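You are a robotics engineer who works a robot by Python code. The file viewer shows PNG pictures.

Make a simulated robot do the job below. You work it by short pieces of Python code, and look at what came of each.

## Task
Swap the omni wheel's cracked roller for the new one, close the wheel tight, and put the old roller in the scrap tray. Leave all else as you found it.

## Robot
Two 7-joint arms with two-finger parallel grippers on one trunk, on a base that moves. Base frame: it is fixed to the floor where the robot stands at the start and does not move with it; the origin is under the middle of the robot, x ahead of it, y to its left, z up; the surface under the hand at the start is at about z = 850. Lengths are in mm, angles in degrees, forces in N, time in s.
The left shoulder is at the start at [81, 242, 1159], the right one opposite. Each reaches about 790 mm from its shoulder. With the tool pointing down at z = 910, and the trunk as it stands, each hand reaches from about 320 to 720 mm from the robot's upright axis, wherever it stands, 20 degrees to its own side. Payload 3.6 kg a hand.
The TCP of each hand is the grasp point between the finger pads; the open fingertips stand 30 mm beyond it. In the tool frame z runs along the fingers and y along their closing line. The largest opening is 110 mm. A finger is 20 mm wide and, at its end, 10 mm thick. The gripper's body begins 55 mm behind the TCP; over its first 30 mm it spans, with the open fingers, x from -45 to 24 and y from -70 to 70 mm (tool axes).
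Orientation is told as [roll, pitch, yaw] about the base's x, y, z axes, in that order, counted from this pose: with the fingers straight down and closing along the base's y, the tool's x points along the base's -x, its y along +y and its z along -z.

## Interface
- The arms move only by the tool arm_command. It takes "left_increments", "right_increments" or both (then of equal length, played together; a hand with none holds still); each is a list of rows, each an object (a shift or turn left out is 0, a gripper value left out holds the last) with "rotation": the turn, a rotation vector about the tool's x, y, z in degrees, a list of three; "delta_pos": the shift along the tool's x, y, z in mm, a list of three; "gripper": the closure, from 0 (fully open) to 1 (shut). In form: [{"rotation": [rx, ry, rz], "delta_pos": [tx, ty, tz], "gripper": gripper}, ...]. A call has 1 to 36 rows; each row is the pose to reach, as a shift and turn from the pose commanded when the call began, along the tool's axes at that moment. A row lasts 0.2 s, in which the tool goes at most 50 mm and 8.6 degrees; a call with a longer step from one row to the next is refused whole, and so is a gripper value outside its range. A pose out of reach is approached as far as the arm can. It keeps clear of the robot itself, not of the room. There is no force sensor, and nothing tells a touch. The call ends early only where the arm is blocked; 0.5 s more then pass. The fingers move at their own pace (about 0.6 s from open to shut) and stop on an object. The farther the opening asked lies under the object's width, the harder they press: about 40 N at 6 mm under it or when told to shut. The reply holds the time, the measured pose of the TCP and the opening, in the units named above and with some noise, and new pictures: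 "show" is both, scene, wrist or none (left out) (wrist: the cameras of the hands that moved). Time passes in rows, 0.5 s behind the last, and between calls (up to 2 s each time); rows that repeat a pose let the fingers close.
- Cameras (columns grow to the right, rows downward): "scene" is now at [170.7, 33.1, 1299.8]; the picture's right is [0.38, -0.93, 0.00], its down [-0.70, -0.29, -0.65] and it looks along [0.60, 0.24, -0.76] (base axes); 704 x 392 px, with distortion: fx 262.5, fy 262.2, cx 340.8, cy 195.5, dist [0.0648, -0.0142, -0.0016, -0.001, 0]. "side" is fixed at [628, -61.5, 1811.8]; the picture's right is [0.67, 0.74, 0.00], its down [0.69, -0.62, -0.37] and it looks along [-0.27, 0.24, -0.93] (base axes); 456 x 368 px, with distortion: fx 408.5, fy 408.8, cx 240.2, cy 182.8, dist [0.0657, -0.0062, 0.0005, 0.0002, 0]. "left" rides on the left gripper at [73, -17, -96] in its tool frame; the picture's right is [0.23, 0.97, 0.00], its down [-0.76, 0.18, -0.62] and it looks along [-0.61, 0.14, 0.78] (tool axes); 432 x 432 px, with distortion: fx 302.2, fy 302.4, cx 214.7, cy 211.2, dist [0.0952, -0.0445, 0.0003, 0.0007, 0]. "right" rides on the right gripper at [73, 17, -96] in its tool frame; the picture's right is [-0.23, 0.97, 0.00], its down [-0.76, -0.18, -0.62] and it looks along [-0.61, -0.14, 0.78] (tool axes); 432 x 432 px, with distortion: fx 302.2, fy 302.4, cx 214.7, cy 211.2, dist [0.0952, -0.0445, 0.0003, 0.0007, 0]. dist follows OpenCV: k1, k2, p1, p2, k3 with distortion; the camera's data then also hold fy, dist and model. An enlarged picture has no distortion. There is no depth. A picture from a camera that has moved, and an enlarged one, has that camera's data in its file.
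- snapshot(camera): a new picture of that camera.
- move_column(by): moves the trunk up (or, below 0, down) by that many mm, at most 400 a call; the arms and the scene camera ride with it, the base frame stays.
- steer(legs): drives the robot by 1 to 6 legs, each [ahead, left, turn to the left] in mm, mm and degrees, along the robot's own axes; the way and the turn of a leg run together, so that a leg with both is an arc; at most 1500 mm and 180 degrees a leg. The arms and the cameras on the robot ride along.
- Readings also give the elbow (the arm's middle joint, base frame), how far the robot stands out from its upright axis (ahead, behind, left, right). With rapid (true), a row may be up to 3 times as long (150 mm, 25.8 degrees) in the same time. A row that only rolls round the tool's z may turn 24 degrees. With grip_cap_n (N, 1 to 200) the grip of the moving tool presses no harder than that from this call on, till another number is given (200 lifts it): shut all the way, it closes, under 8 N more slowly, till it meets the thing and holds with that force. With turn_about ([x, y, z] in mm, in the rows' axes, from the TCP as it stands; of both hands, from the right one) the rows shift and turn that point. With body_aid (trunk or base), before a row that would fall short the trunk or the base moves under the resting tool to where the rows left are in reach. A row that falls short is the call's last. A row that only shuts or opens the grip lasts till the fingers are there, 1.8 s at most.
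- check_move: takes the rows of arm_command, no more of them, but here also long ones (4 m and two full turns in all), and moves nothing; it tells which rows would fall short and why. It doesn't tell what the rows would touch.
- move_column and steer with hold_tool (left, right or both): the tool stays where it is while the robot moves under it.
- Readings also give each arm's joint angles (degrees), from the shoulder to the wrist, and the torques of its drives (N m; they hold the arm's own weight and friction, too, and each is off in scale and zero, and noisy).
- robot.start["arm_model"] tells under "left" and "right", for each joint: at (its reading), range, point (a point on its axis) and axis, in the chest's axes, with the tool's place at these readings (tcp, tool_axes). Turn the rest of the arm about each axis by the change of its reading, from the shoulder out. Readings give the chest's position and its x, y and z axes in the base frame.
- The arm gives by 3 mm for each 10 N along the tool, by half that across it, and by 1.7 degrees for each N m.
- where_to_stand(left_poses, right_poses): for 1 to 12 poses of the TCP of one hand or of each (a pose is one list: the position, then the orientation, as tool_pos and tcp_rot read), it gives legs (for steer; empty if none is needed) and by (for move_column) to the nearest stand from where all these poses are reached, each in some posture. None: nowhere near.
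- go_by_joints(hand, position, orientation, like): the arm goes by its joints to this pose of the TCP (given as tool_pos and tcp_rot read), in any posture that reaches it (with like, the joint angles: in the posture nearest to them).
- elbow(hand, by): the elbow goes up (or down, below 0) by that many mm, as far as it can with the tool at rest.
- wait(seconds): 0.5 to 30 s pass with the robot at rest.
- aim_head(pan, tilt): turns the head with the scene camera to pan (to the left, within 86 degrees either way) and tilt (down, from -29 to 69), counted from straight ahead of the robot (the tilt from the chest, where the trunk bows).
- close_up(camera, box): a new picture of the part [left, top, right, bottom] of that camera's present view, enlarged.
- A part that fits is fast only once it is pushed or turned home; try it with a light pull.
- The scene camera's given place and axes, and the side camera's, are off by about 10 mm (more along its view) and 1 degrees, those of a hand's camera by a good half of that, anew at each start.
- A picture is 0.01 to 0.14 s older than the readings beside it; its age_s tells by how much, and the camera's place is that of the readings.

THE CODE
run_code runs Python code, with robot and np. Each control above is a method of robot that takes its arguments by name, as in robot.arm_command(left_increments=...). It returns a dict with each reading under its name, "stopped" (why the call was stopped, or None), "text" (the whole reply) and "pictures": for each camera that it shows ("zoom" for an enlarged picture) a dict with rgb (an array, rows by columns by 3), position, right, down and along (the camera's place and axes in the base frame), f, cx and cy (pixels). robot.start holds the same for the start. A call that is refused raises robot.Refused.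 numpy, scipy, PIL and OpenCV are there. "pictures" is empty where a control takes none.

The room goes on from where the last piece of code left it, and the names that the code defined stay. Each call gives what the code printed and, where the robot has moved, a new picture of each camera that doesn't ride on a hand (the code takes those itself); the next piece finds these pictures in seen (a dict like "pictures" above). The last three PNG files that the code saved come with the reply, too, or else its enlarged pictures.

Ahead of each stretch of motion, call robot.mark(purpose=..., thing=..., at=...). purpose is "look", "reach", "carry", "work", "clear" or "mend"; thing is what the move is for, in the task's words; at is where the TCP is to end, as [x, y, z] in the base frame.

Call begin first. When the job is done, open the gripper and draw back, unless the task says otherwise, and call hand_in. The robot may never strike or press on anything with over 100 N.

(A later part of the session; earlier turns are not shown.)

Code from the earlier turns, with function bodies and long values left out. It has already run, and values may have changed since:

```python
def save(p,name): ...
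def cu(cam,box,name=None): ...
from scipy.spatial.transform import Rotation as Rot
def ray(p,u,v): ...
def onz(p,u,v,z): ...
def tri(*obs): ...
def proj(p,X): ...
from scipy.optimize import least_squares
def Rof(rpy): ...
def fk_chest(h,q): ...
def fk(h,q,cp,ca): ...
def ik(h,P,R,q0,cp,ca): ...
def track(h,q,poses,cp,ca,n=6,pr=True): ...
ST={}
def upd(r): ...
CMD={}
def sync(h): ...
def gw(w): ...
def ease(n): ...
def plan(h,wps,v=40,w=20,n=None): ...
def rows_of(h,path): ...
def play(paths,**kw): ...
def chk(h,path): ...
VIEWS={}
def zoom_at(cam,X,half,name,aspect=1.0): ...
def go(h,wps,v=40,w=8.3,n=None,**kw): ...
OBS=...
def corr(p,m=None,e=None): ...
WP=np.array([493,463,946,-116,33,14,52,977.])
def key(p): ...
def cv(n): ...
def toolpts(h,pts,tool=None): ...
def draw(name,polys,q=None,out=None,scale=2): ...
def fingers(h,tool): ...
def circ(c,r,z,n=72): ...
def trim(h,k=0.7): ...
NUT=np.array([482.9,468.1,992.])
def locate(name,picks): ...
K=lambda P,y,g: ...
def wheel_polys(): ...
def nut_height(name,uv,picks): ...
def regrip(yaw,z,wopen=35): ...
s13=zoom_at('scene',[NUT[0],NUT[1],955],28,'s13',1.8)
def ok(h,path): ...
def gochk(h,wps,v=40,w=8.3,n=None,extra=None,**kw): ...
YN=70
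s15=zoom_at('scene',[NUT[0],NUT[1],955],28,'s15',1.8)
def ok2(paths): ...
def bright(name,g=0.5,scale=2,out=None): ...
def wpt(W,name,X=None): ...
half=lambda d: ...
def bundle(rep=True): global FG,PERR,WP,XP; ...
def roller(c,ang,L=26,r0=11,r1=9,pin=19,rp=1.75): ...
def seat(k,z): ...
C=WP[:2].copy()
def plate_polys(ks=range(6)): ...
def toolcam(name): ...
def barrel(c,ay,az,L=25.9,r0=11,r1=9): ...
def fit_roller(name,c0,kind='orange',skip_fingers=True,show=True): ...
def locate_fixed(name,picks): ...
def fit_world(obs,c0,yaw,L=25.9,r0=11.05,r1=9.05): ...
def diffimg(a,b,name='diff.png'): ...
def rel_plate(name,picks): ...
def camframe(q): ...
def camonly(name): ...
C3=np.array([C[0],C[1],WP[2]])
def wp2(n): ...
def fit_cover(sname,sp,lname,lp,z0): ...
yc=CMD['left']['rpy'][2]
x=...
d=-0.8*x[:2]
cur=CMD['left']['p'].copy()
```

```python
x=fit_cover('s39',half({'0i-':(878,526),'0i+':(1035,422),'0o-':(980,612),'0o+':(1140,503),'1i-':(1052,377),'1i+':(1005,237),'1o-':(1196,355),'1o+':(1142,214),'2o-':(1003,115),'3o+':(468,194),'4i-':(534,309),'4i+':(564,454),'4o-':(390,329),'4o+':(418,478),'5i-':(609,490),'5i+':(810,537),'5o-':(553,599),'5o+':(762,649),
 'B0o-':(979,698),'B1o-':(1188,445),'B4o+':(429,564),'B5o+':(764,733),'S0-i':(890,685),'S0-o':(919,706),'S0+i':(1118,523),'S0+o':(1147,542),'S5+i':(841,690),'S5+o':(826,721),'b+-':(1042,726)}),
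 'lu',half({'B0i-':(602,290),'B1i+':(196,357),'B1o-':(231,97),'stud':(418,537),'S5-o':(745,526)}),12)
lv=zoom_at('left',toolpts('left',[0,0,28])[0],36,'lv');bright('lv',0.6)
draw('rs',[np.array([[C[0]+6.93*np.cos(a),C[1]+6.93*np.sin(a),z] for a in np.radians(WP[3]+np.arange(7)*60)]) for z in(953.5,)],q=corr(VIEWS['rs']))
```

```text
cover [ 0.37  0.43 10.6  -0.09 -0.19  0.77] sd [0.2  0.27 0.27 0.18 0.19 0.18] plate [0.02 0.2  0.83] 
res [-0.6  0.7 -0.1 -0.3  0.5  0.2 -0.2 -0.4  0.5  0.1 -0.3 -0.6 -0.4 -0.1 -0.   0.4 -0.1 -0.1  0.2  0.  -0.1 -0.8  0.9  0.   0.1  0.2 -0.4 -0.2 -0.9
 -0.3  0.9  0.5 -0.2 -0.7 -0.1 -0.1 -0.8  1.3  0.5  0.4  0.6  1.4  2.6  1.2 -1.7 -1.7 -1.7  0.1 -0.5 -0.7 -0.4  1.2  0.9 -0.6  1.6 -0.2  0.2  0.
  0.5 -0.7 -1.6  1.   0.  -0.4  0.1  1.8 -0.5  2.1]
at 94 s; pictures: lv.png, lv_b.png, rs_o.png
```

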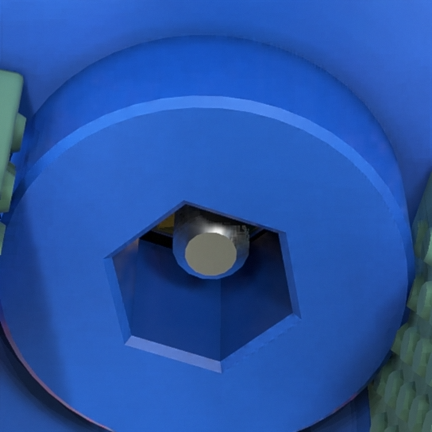

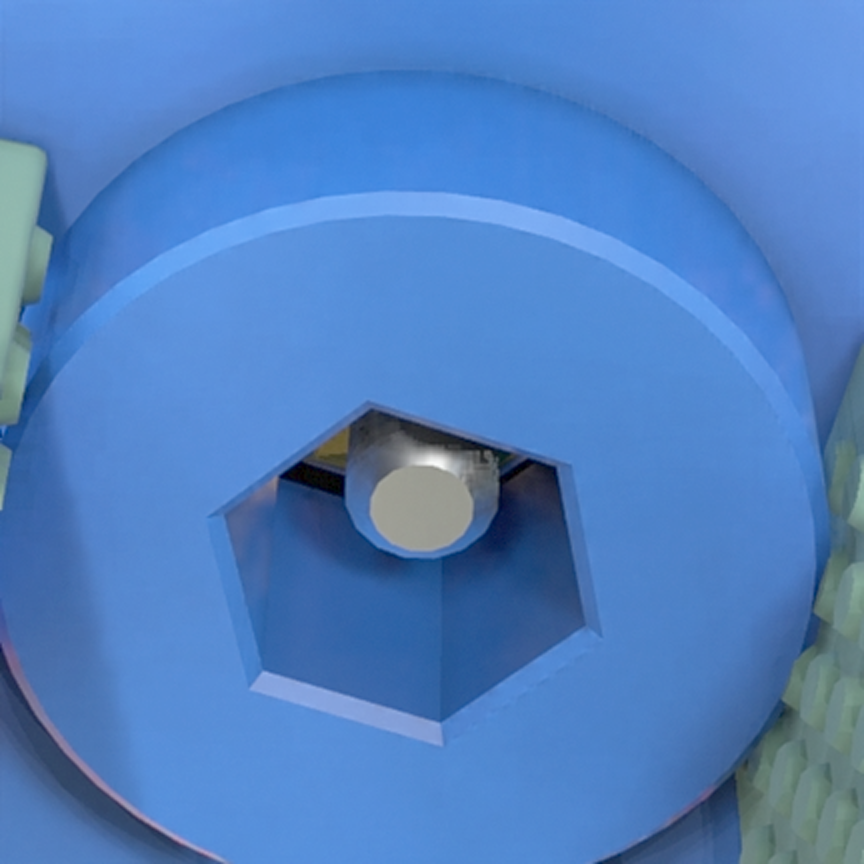

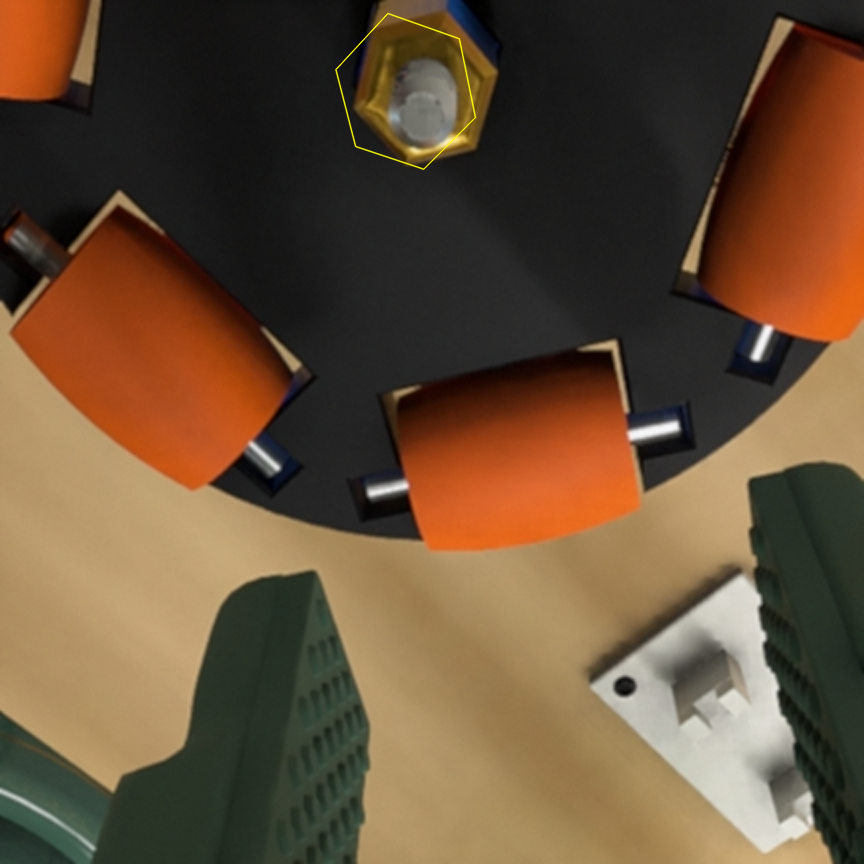

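```python
cur=CMD['left']['p'].copy()
r=play({'left':[K(cur+[-0.5,-0.3,0.4],yc,1),K(cur+[-1.0,-0.6,0.4],yc,1),K(cur+[-1.0,-0.6,-0.5],yc,1)]})
lw=zoom_at('left',toolpts('left',[8,0,40])[0],125,'lw')
s40=zoom_at('scene',[483,468,958],28,'s40',1.8)
lx=zoom_at('left',toolpts('left',[0,0,28])[0],36,'lx')
bright('lw',0.6);bright('s40',0.7);bright('lx',0.6)
```

```text
left cmd [484.83 467.6  986.5    0.     0.    70.8 ] meas [483.9, 468.3, 986.4] [0.1, 0.0, 70.9] w 30.8 q [-48. 146.  51. 107. 133. -77. 152.] tq [14.94, 0.93, 6.98, -2.62, -0.06, 0.02, 0.06]
t 95.2 stopped None
at 95 s; pictures: scene, side, lw_b.png, s40_b.png, lx_b.png
```

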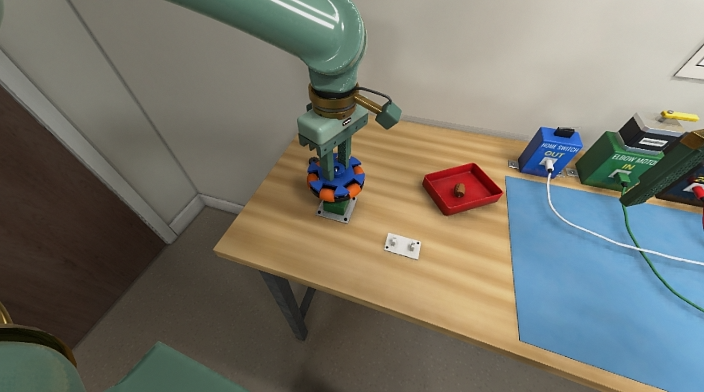

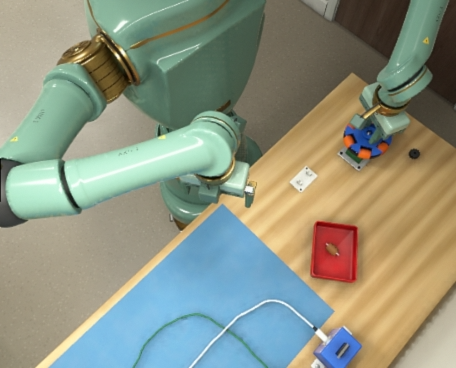

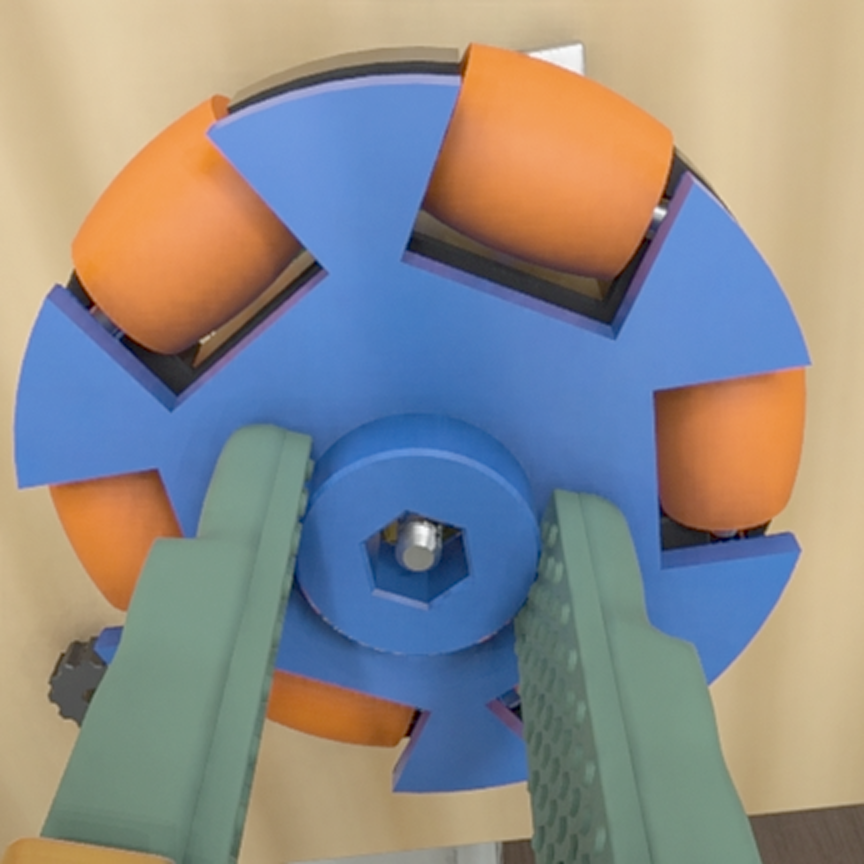

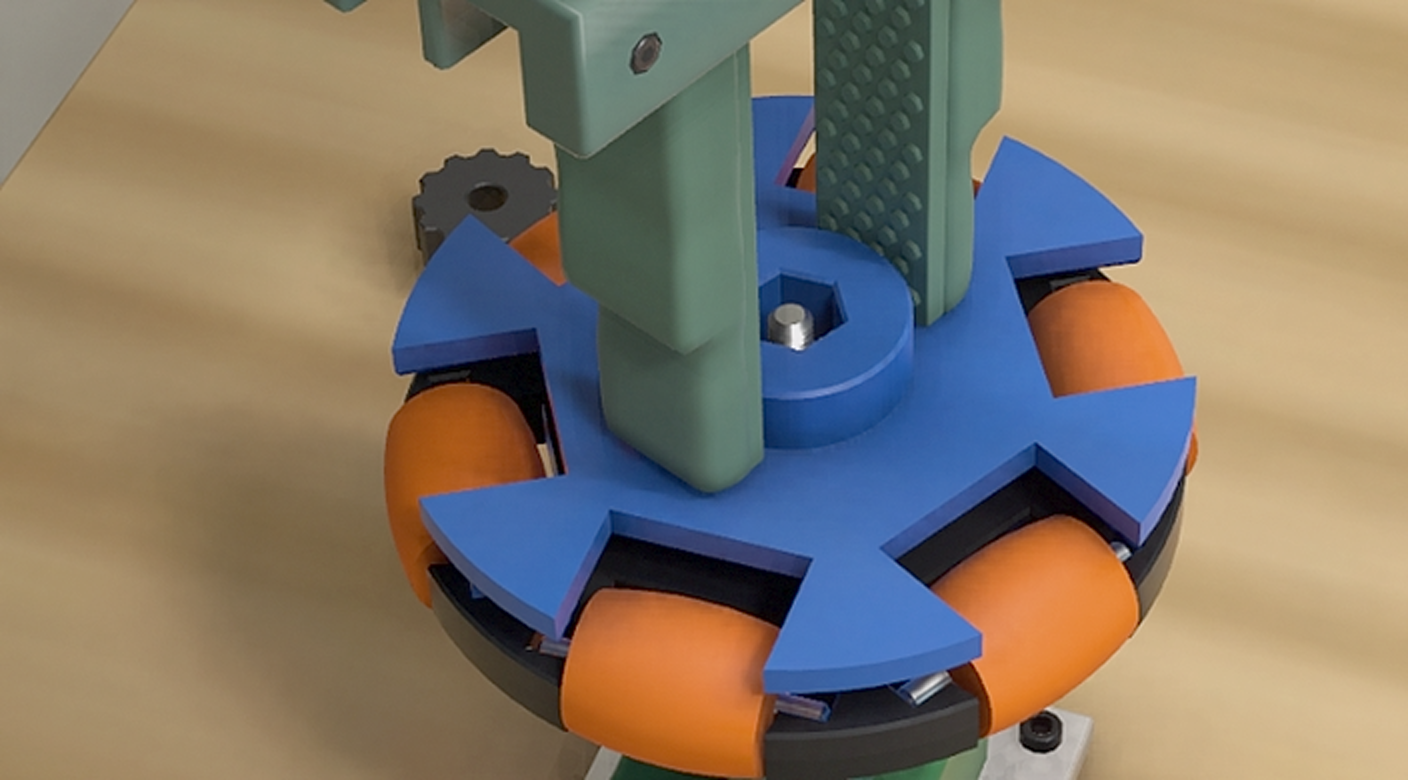

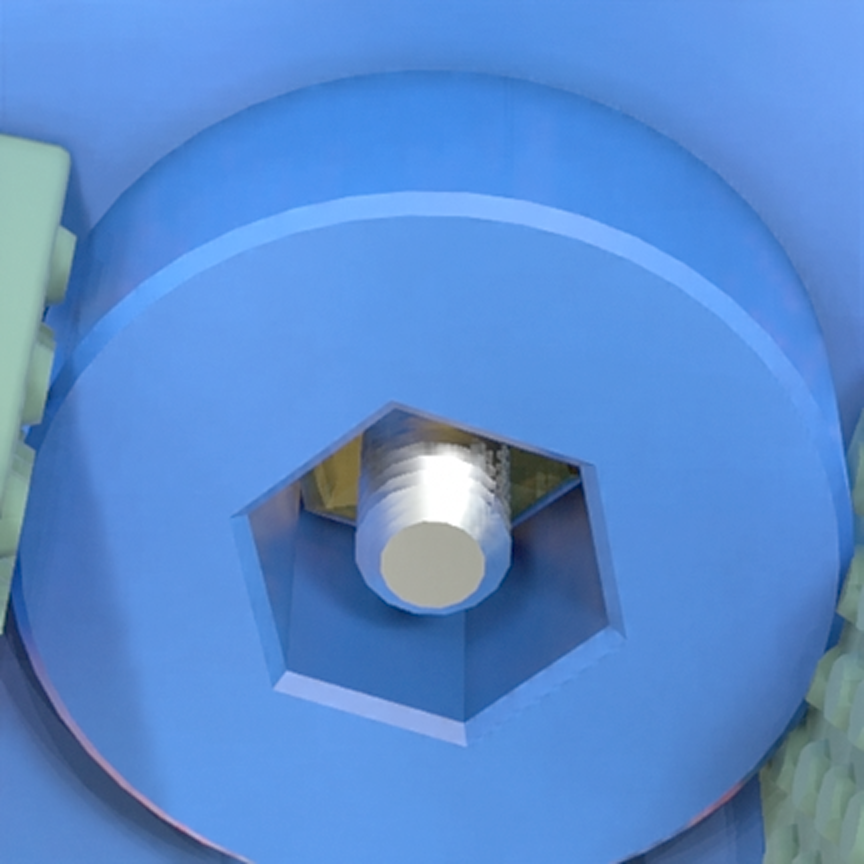

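```python
cur=CMD['left']['p'].copy()
r=play({'left':[K(cur+[0,0,-z],yc,1) for z in(2.5,5,7.2,9.2)]})
ly=zoom_at('left',toolpts('left',[8,0,35])[0],125,'ly')
s41=zoom_at('scene',[NUT[0],NUT[1],955],28,'s41',1.8)
bright('ly',0.6);draw('s41',wheel_polys());diffimg(s15,s41)
```

```text
left cmd [484.83 467.6  977.3    0.     0.    70.8 ] meas [482.2, 469.1, 978.0] [0.1, 0.0, 70.9] w 30.8 q [-49. 147.  50. 107. 132. -76. 152.] tq [13.29, 1.58, 5.43, -1.54, 0.29, 0.25, 0.1]
t 96.2 stopped None
at 96 s; pictures: scene, side, ly_b.png, s41_o.png, diff.png
```

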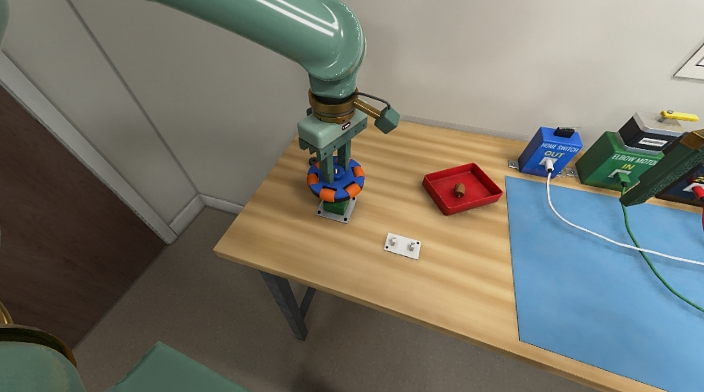

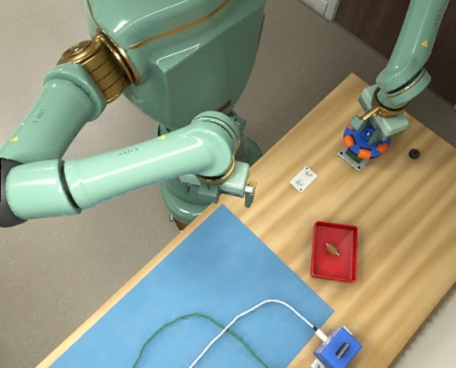

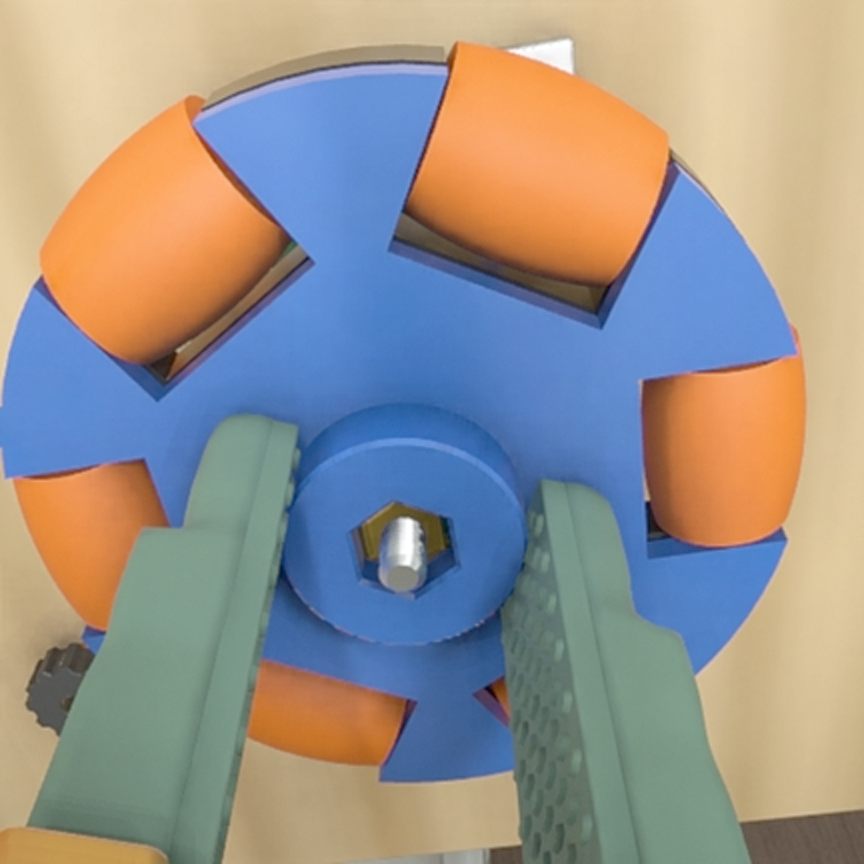

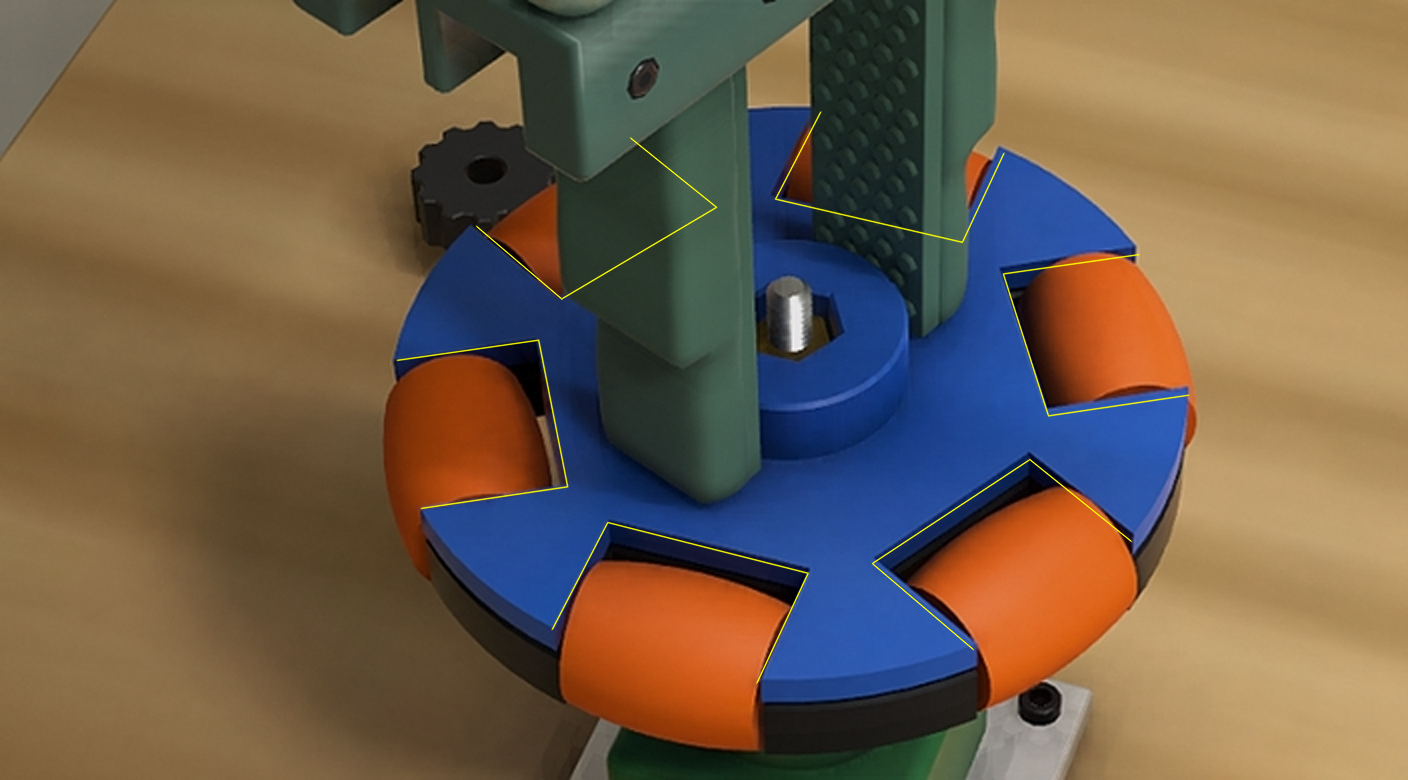

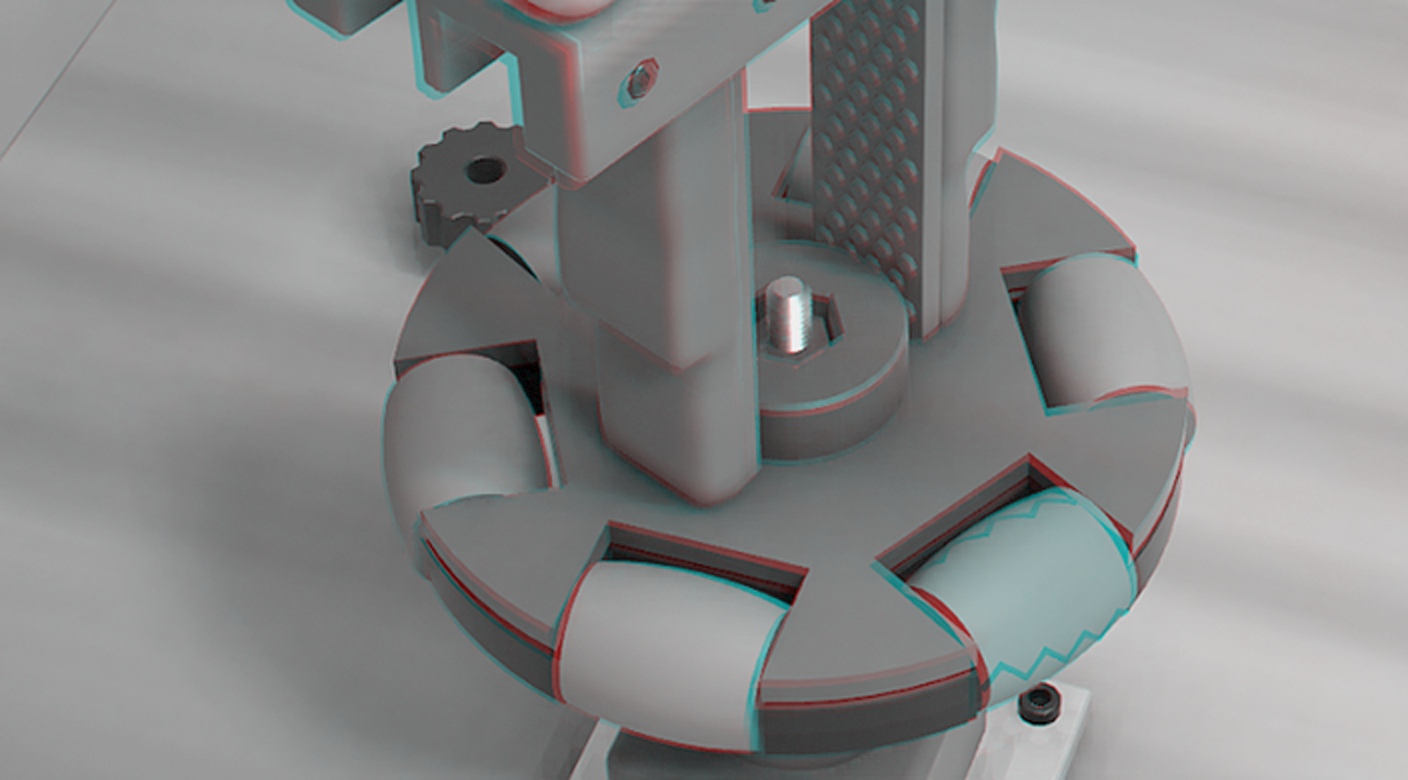

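```python
cur=CMD['left']['p'].copy()
robot.mark(purpose='clear',thing="wheel's cover",at=[482.5,468,1010])
r=play({'left':[K(cur+[0,0,0.8],yc,gw(42))]})
NG=np.array([584.0,569.0,886.0])
robot.mark(purpose='reach',thing="wheel's nut",at=[580.3,570,884])
r=gochk('left',[(cur+[0,0,24],yc,None),([510,494,1018],YN,None),([570,555,1000],YN,None),([583,568,945],YN,None),(NG+[0,0,22],YN,None),(NG,YN,gw(40))],v=[16,32,40,40,30,14])
lz=zoom_at('left',toolpts('left',[0,0,22])[0],70,'lz')
s42=zoom_at('scene',[NUT[0],NUT[1],955],28,'s42',1.8)
diffimg(s13,s42);bright('lz',0.6);bright('s42',0.7)
```

```text
left cmd [484.83 467.6  978.1    0.     0.    70.8 ] meas [481.7, 467.5, 977.8] [0.1, -0.1, 70.9] w 41.7 q [-49. 147.  50. 107. 132. -76. 152.] tq [14.61, 0.87, 5.73, -1.97, -0.1, 0.16, 0.07]
t 96.8 stopped None
left cmd [584. 569. 886.   0.   0.  70.] meas [582.1, 570.1, 886.4] [-0.1, 0.1, 70.0] w 40.5 q [-68. 145.  51.  77. 130. -73. 124.] tq [16.72, 1.14, 6.27, -2.53, -0.1, 0.12, 0.09]
t 99.4 stopped None
at 99 s; pictures: scene, side, diff.png, lz_b.png, s42_b.png
```

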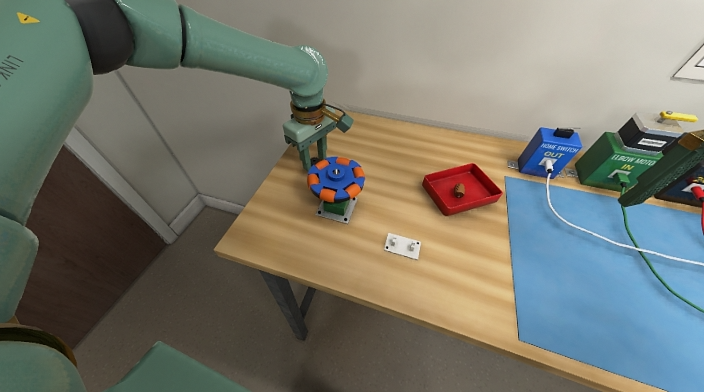

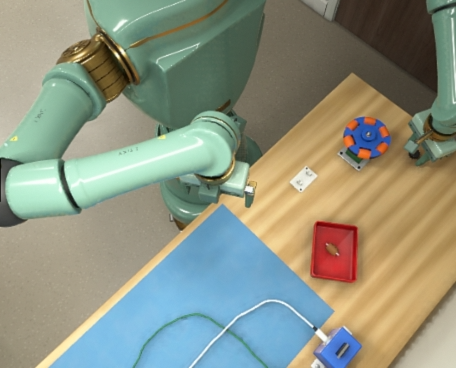

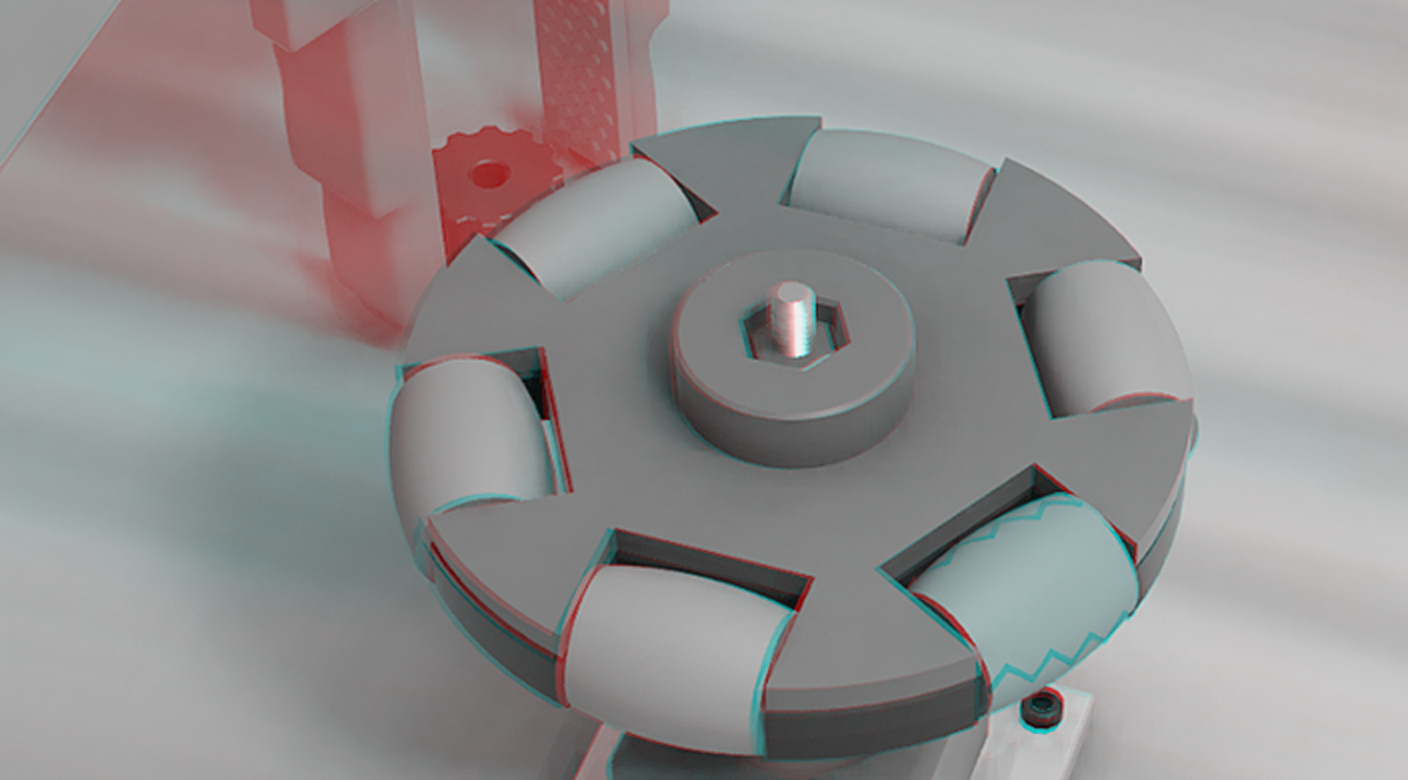

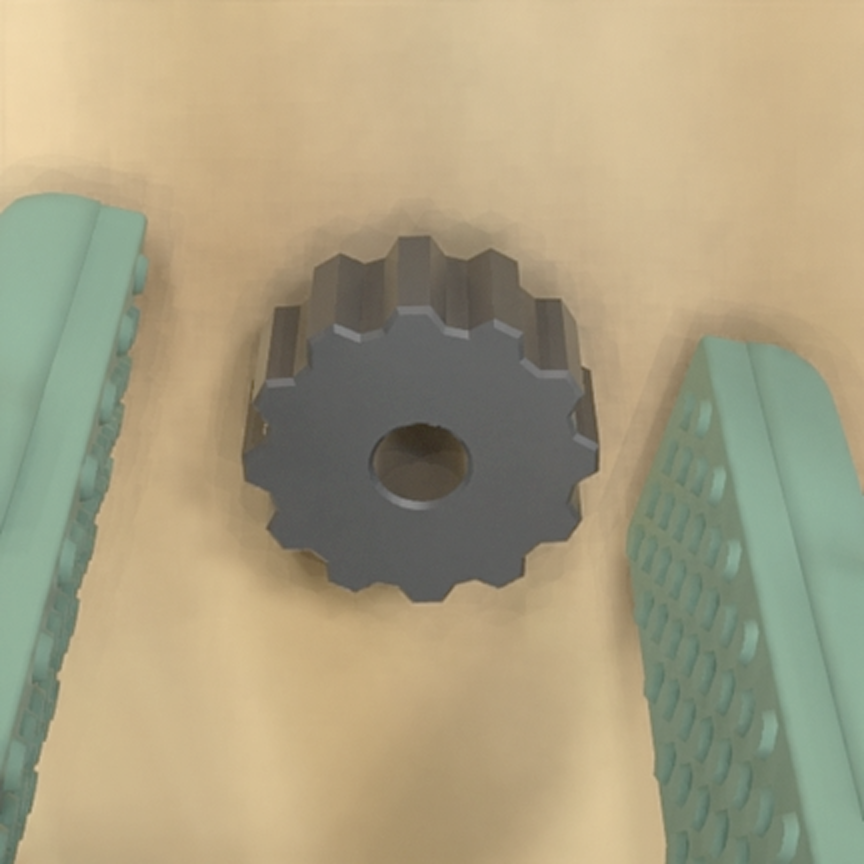

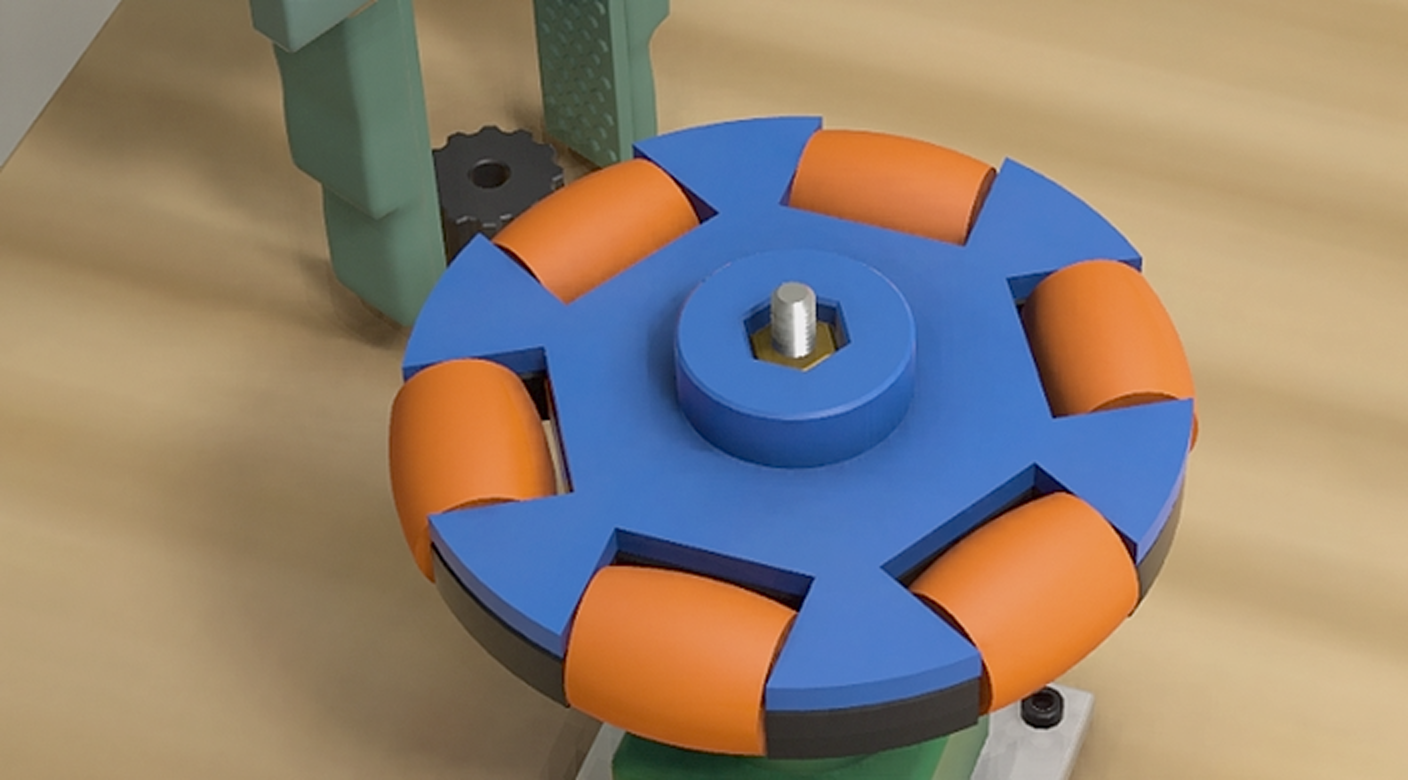

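```python
TCL=toolcam('f1')
def tcam(name):
    q=dict(VIEWS[name]);q.update({k:TCL[k] for k in('position','right','down','along')});return q
def nut_in_tool(name,hole,tips):
    q=tcam(name);uv=(np.array(tips,float)+.5)/2-.5;h=(np.array(hole,float)+.5)/2-.5
    def f(x):
        a=np.radians(x[3]+30*np.arange(len(uv)));P=np.c_[x[0]+12.62*np.cos(a),x[1]+12.62*np.sin(a),np.full(len(a),x[2]+0.3)]
        return np.r_[(proj(q,P)-uv).ravel(),(proj(q,x[:3])[0]-h)*2]
    s=least_squares(f,[0,0,17,0.]);print(name,s.x,np.sqrt((s.fun**2).mean()).round(2));return s.x
n1=nut_in_tool('lz',(421,466),[(417,310),(507,327),(573,382),(598,459),(576,532),(513,583),(430,601),(343,586),(275,538),(245,468),(260,393),(323,333)])
for nm,h in [('ll',(205,242)),('lj',(212.5,302.5)),('ld',(203,255)),('lf',(205,278)),('lh',(198,281)),('lm',(198,241))]:
    o,d=ray(tcam(nm),*h);print(nm,o+d*(16.7-o[2])/d[2])
```

```text
lz [  0.73   1.09  17.9  -15.55] 0.65
ll [-0.24 -0.38 16.7 ]
lj [-0.41 -0.18 16.7 ]
ld [ 0.03 -0.28 16.7 ]
lf [-0.26 -0.13 16.7 ]
lh [ 0.71 -0.2  16.7 ]
lm [-1.64 -0.49 16.7 ]
at 99 s; pictures: none, as the robot has not moved
```

```python
Rn=Rof([0,0,YN]);cur=CMD['left']['p'].copy();G=cur+Rn@np.array([0.4,1.3,2.0])
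r=play({'left':[K(G,YN,gw(32)),K(G,YN,gw(28)),K(G,YN,1.0)]})
l30=zoom_at('left',toolpts('left',[0,0,22])[0],70,'l30');bright('l30',0.6)
if 22<ST['left_grip_width']<27:
    robot.mark(purpose='carry',thing="wheel's nut",at=[482.5,467.9,997])
    r=gochk('left',[(G+[0,0,25],YN,None),([580,564,975],YN,None),([545,528,1018],74,None),([492,475,1020],82,None),([484.6,467.6,1012],83,None),([484.6,467.6,1003],83,None)],v=[20,40,40,36,18,9])
    l31=zoom_at('left',toolpts('left',[8,0,45])[0],115,'l31');bright('l31',0.6)
    s43=zoom_at('scene',[483,468,965],22,'s43',1.8);bright('s43',0.7)
```

```text
left cmd [582.64 569.07 884.     0.     0.    70.  ] meas [579.7, 569.2, 883.2] [0.0, 0.1, 70.0] w 23.7 q [-68. 145.  50.  77. 130. -73. 124.] tq [17.62, 1.24, 6.09, -1.69, -0.03, 0.05, 0.06]
t 100.6 stopped None
left cmd [ 484.6  467.6 1003.     0.     0.    83. ] meas [482.7, 467.5, 1002.9] [0.0, 0.1, 82.9] w 23.7 q [-45. 147.  50. 107. 136. -77. 163.] tq [14.93, 0.53, 6.54, -2.61, 0.03, 0.05, 0.08]
t 103.0 stopped None
at 103 s; pictures: scene, side, l31_b.png, s43.png, s43_b.png
```

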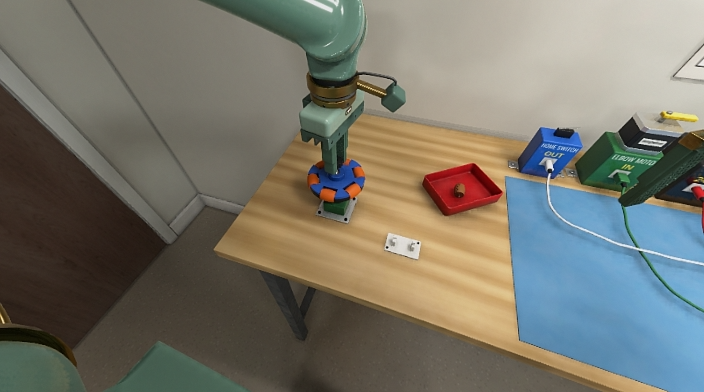

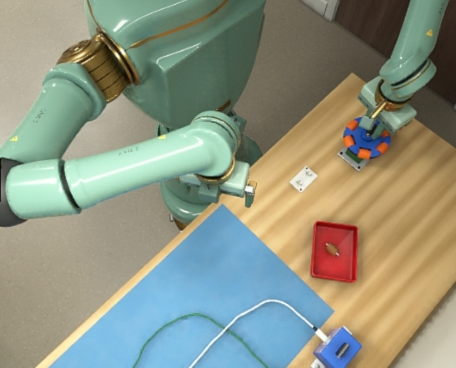

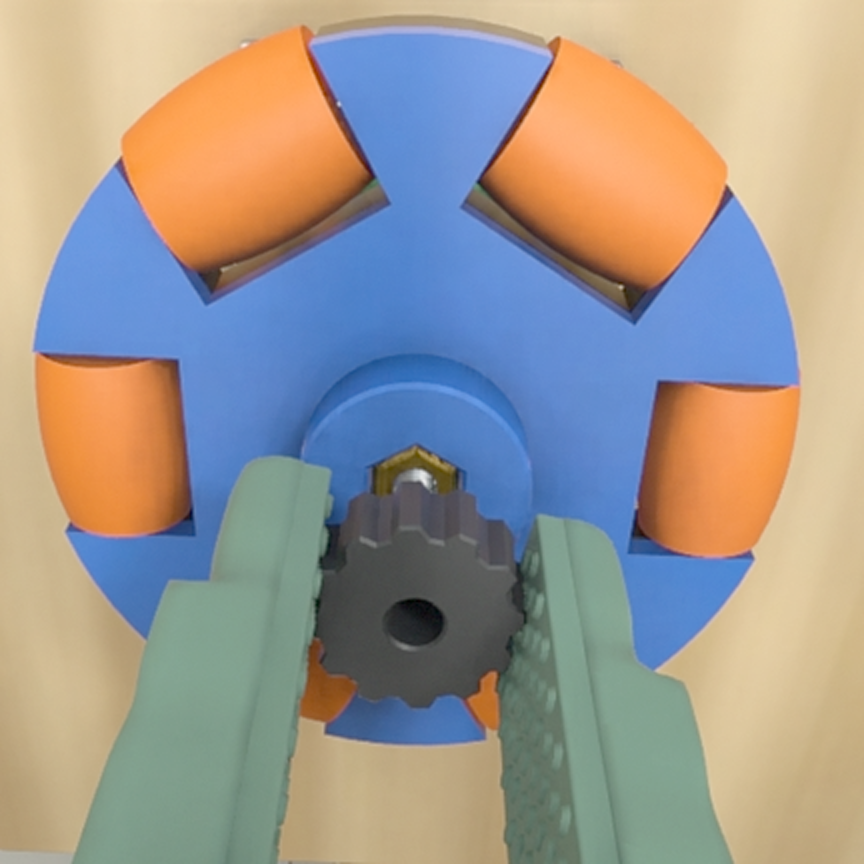

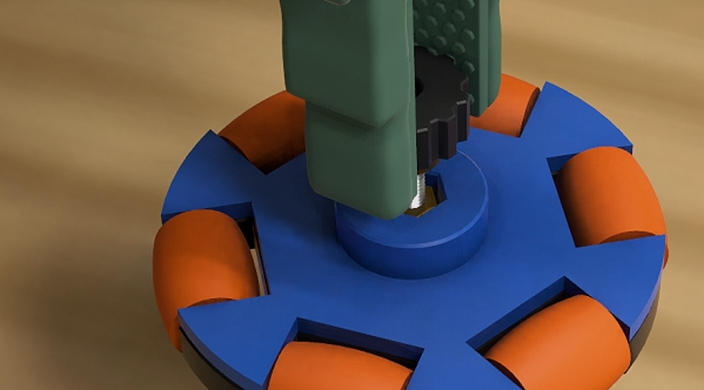

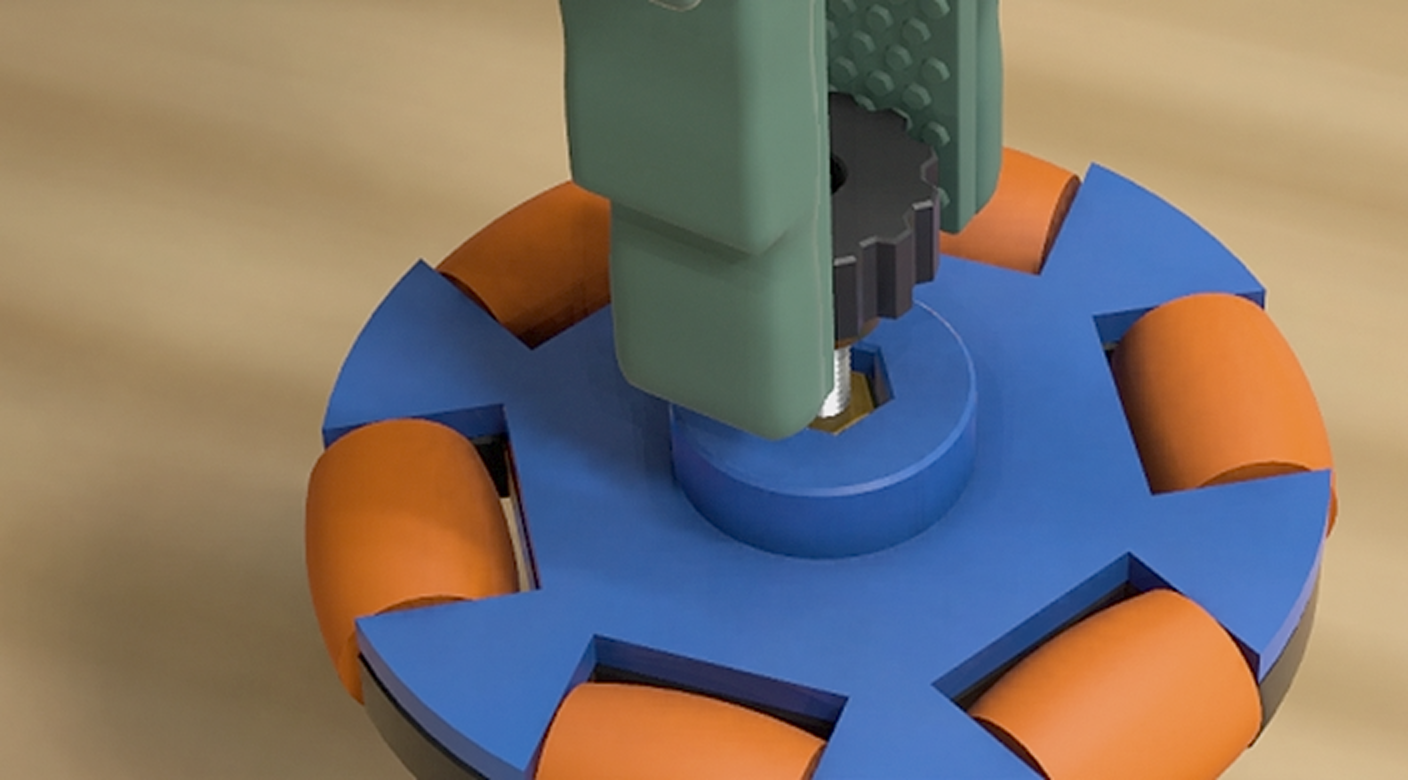

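```python
l32=zoom_at('left',toolpts('left',[0,0,22])[0],45,'l32');bright('l32',0.5)
bright('l30',0.5)
s44=zoom_at('scene',[483,468,972],11,'s44',1.8);bright('s44',0.55)
print(ST['left_grip_width'])
```

```text
23.7
at 103 s; pictures: l30_b.png, s44.png, s44_b.png
```

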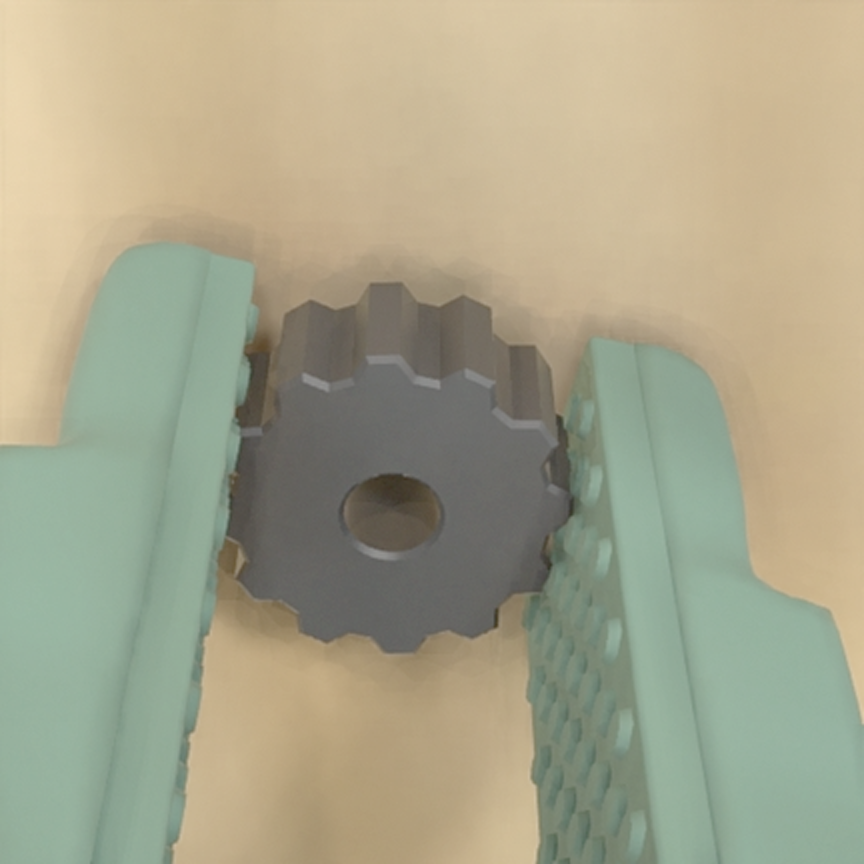

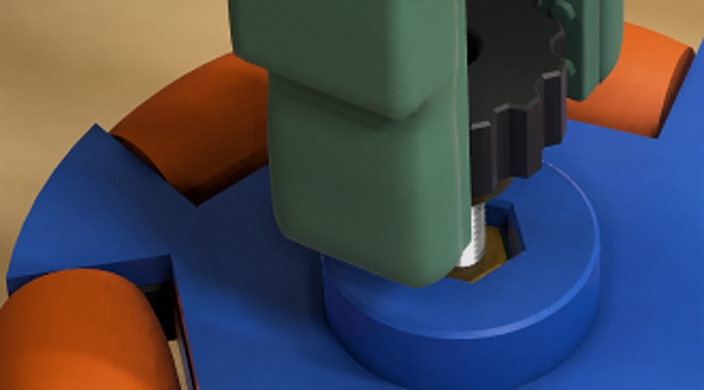

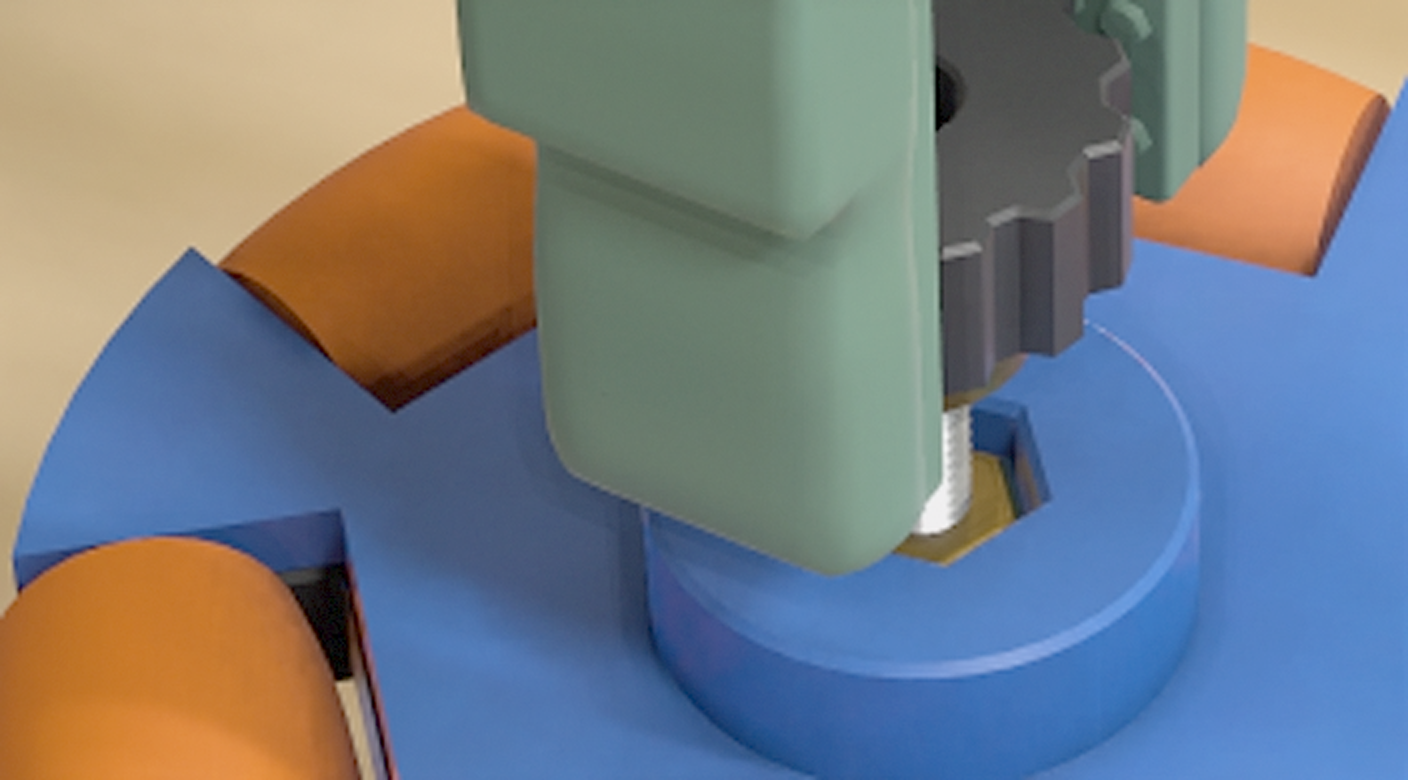

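```python
n2=nut_in_tool('l30',(392,517),[(384,357),(480,374),(543,427),(572,509),(549,585),(484,635),(403,652),(316,637),(247,590)])
def wheel_in_tool(name,picks):
    q=tcam(name);X=np.array([wpt(WP,n) for n in picks])-C3;uv=np.array(list(picks.values()),float)
    R=Rof(VIEWS[name]['tool'][1])
    def f(x): return np.r_[(proj(q,Rot.from_rotvec(x[3:],degrees=True).apply(X@R)+x[:3])-uv).ravel(),x[3:5]/0.15,x[5]/2]
    s=least_squares(f,[0,0,50,0,0,0.]);print(name,'cover top centre in tool',s.x,'rms',np.sqrt((s.fun**2).mean()).round(2));return s.x
w1=wheel_in_tool('l31',half({'0i-':(635,325),'0i+':(460,206),'0o-':(733,197),'0o+':(553,54),'1i-':(391,203),'1i+':(208,305),'1o-':(310,42),'1o+':(116,168),'2i-':(179,359),'2i+':(196,534),'2o-':(34,351),'2o+':(66,530),'5i+':(657,380),'5i-':(628,551),'5o+':(800,385),'5o-':(754,559),'3o+':(324,733),'4o-':(486,740)}))
o,d=ray(tcam('l31'),207,312);print('nut now',o+d*(n2[2]-o[2])/d[2])
print('check on first grip');wheel_in_tool('ld',{k:v for k,v in OBS['ld'].items() if k!='nut'})
draw('s43',wheel_polys()+[circ(C,12.7,z) for z in(985.5,)]+[circ(C,3,964)])
```

```text
l30 [  0.32  -0.47  14.72 -15.89] 1.14
l31 cover top centre in tool [-0.33 -0.95 55.75  0.01 -0.01 -0.2 ] rms 0.68
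nut now [ 0.34 -0.54 14.72]
check on first grip
ld cover top centre in tool [ 0.19 -0.2  44.49  0.01  0.01 -0.02] rms 0.49
at 103 s; pictures: s43_o.png
```

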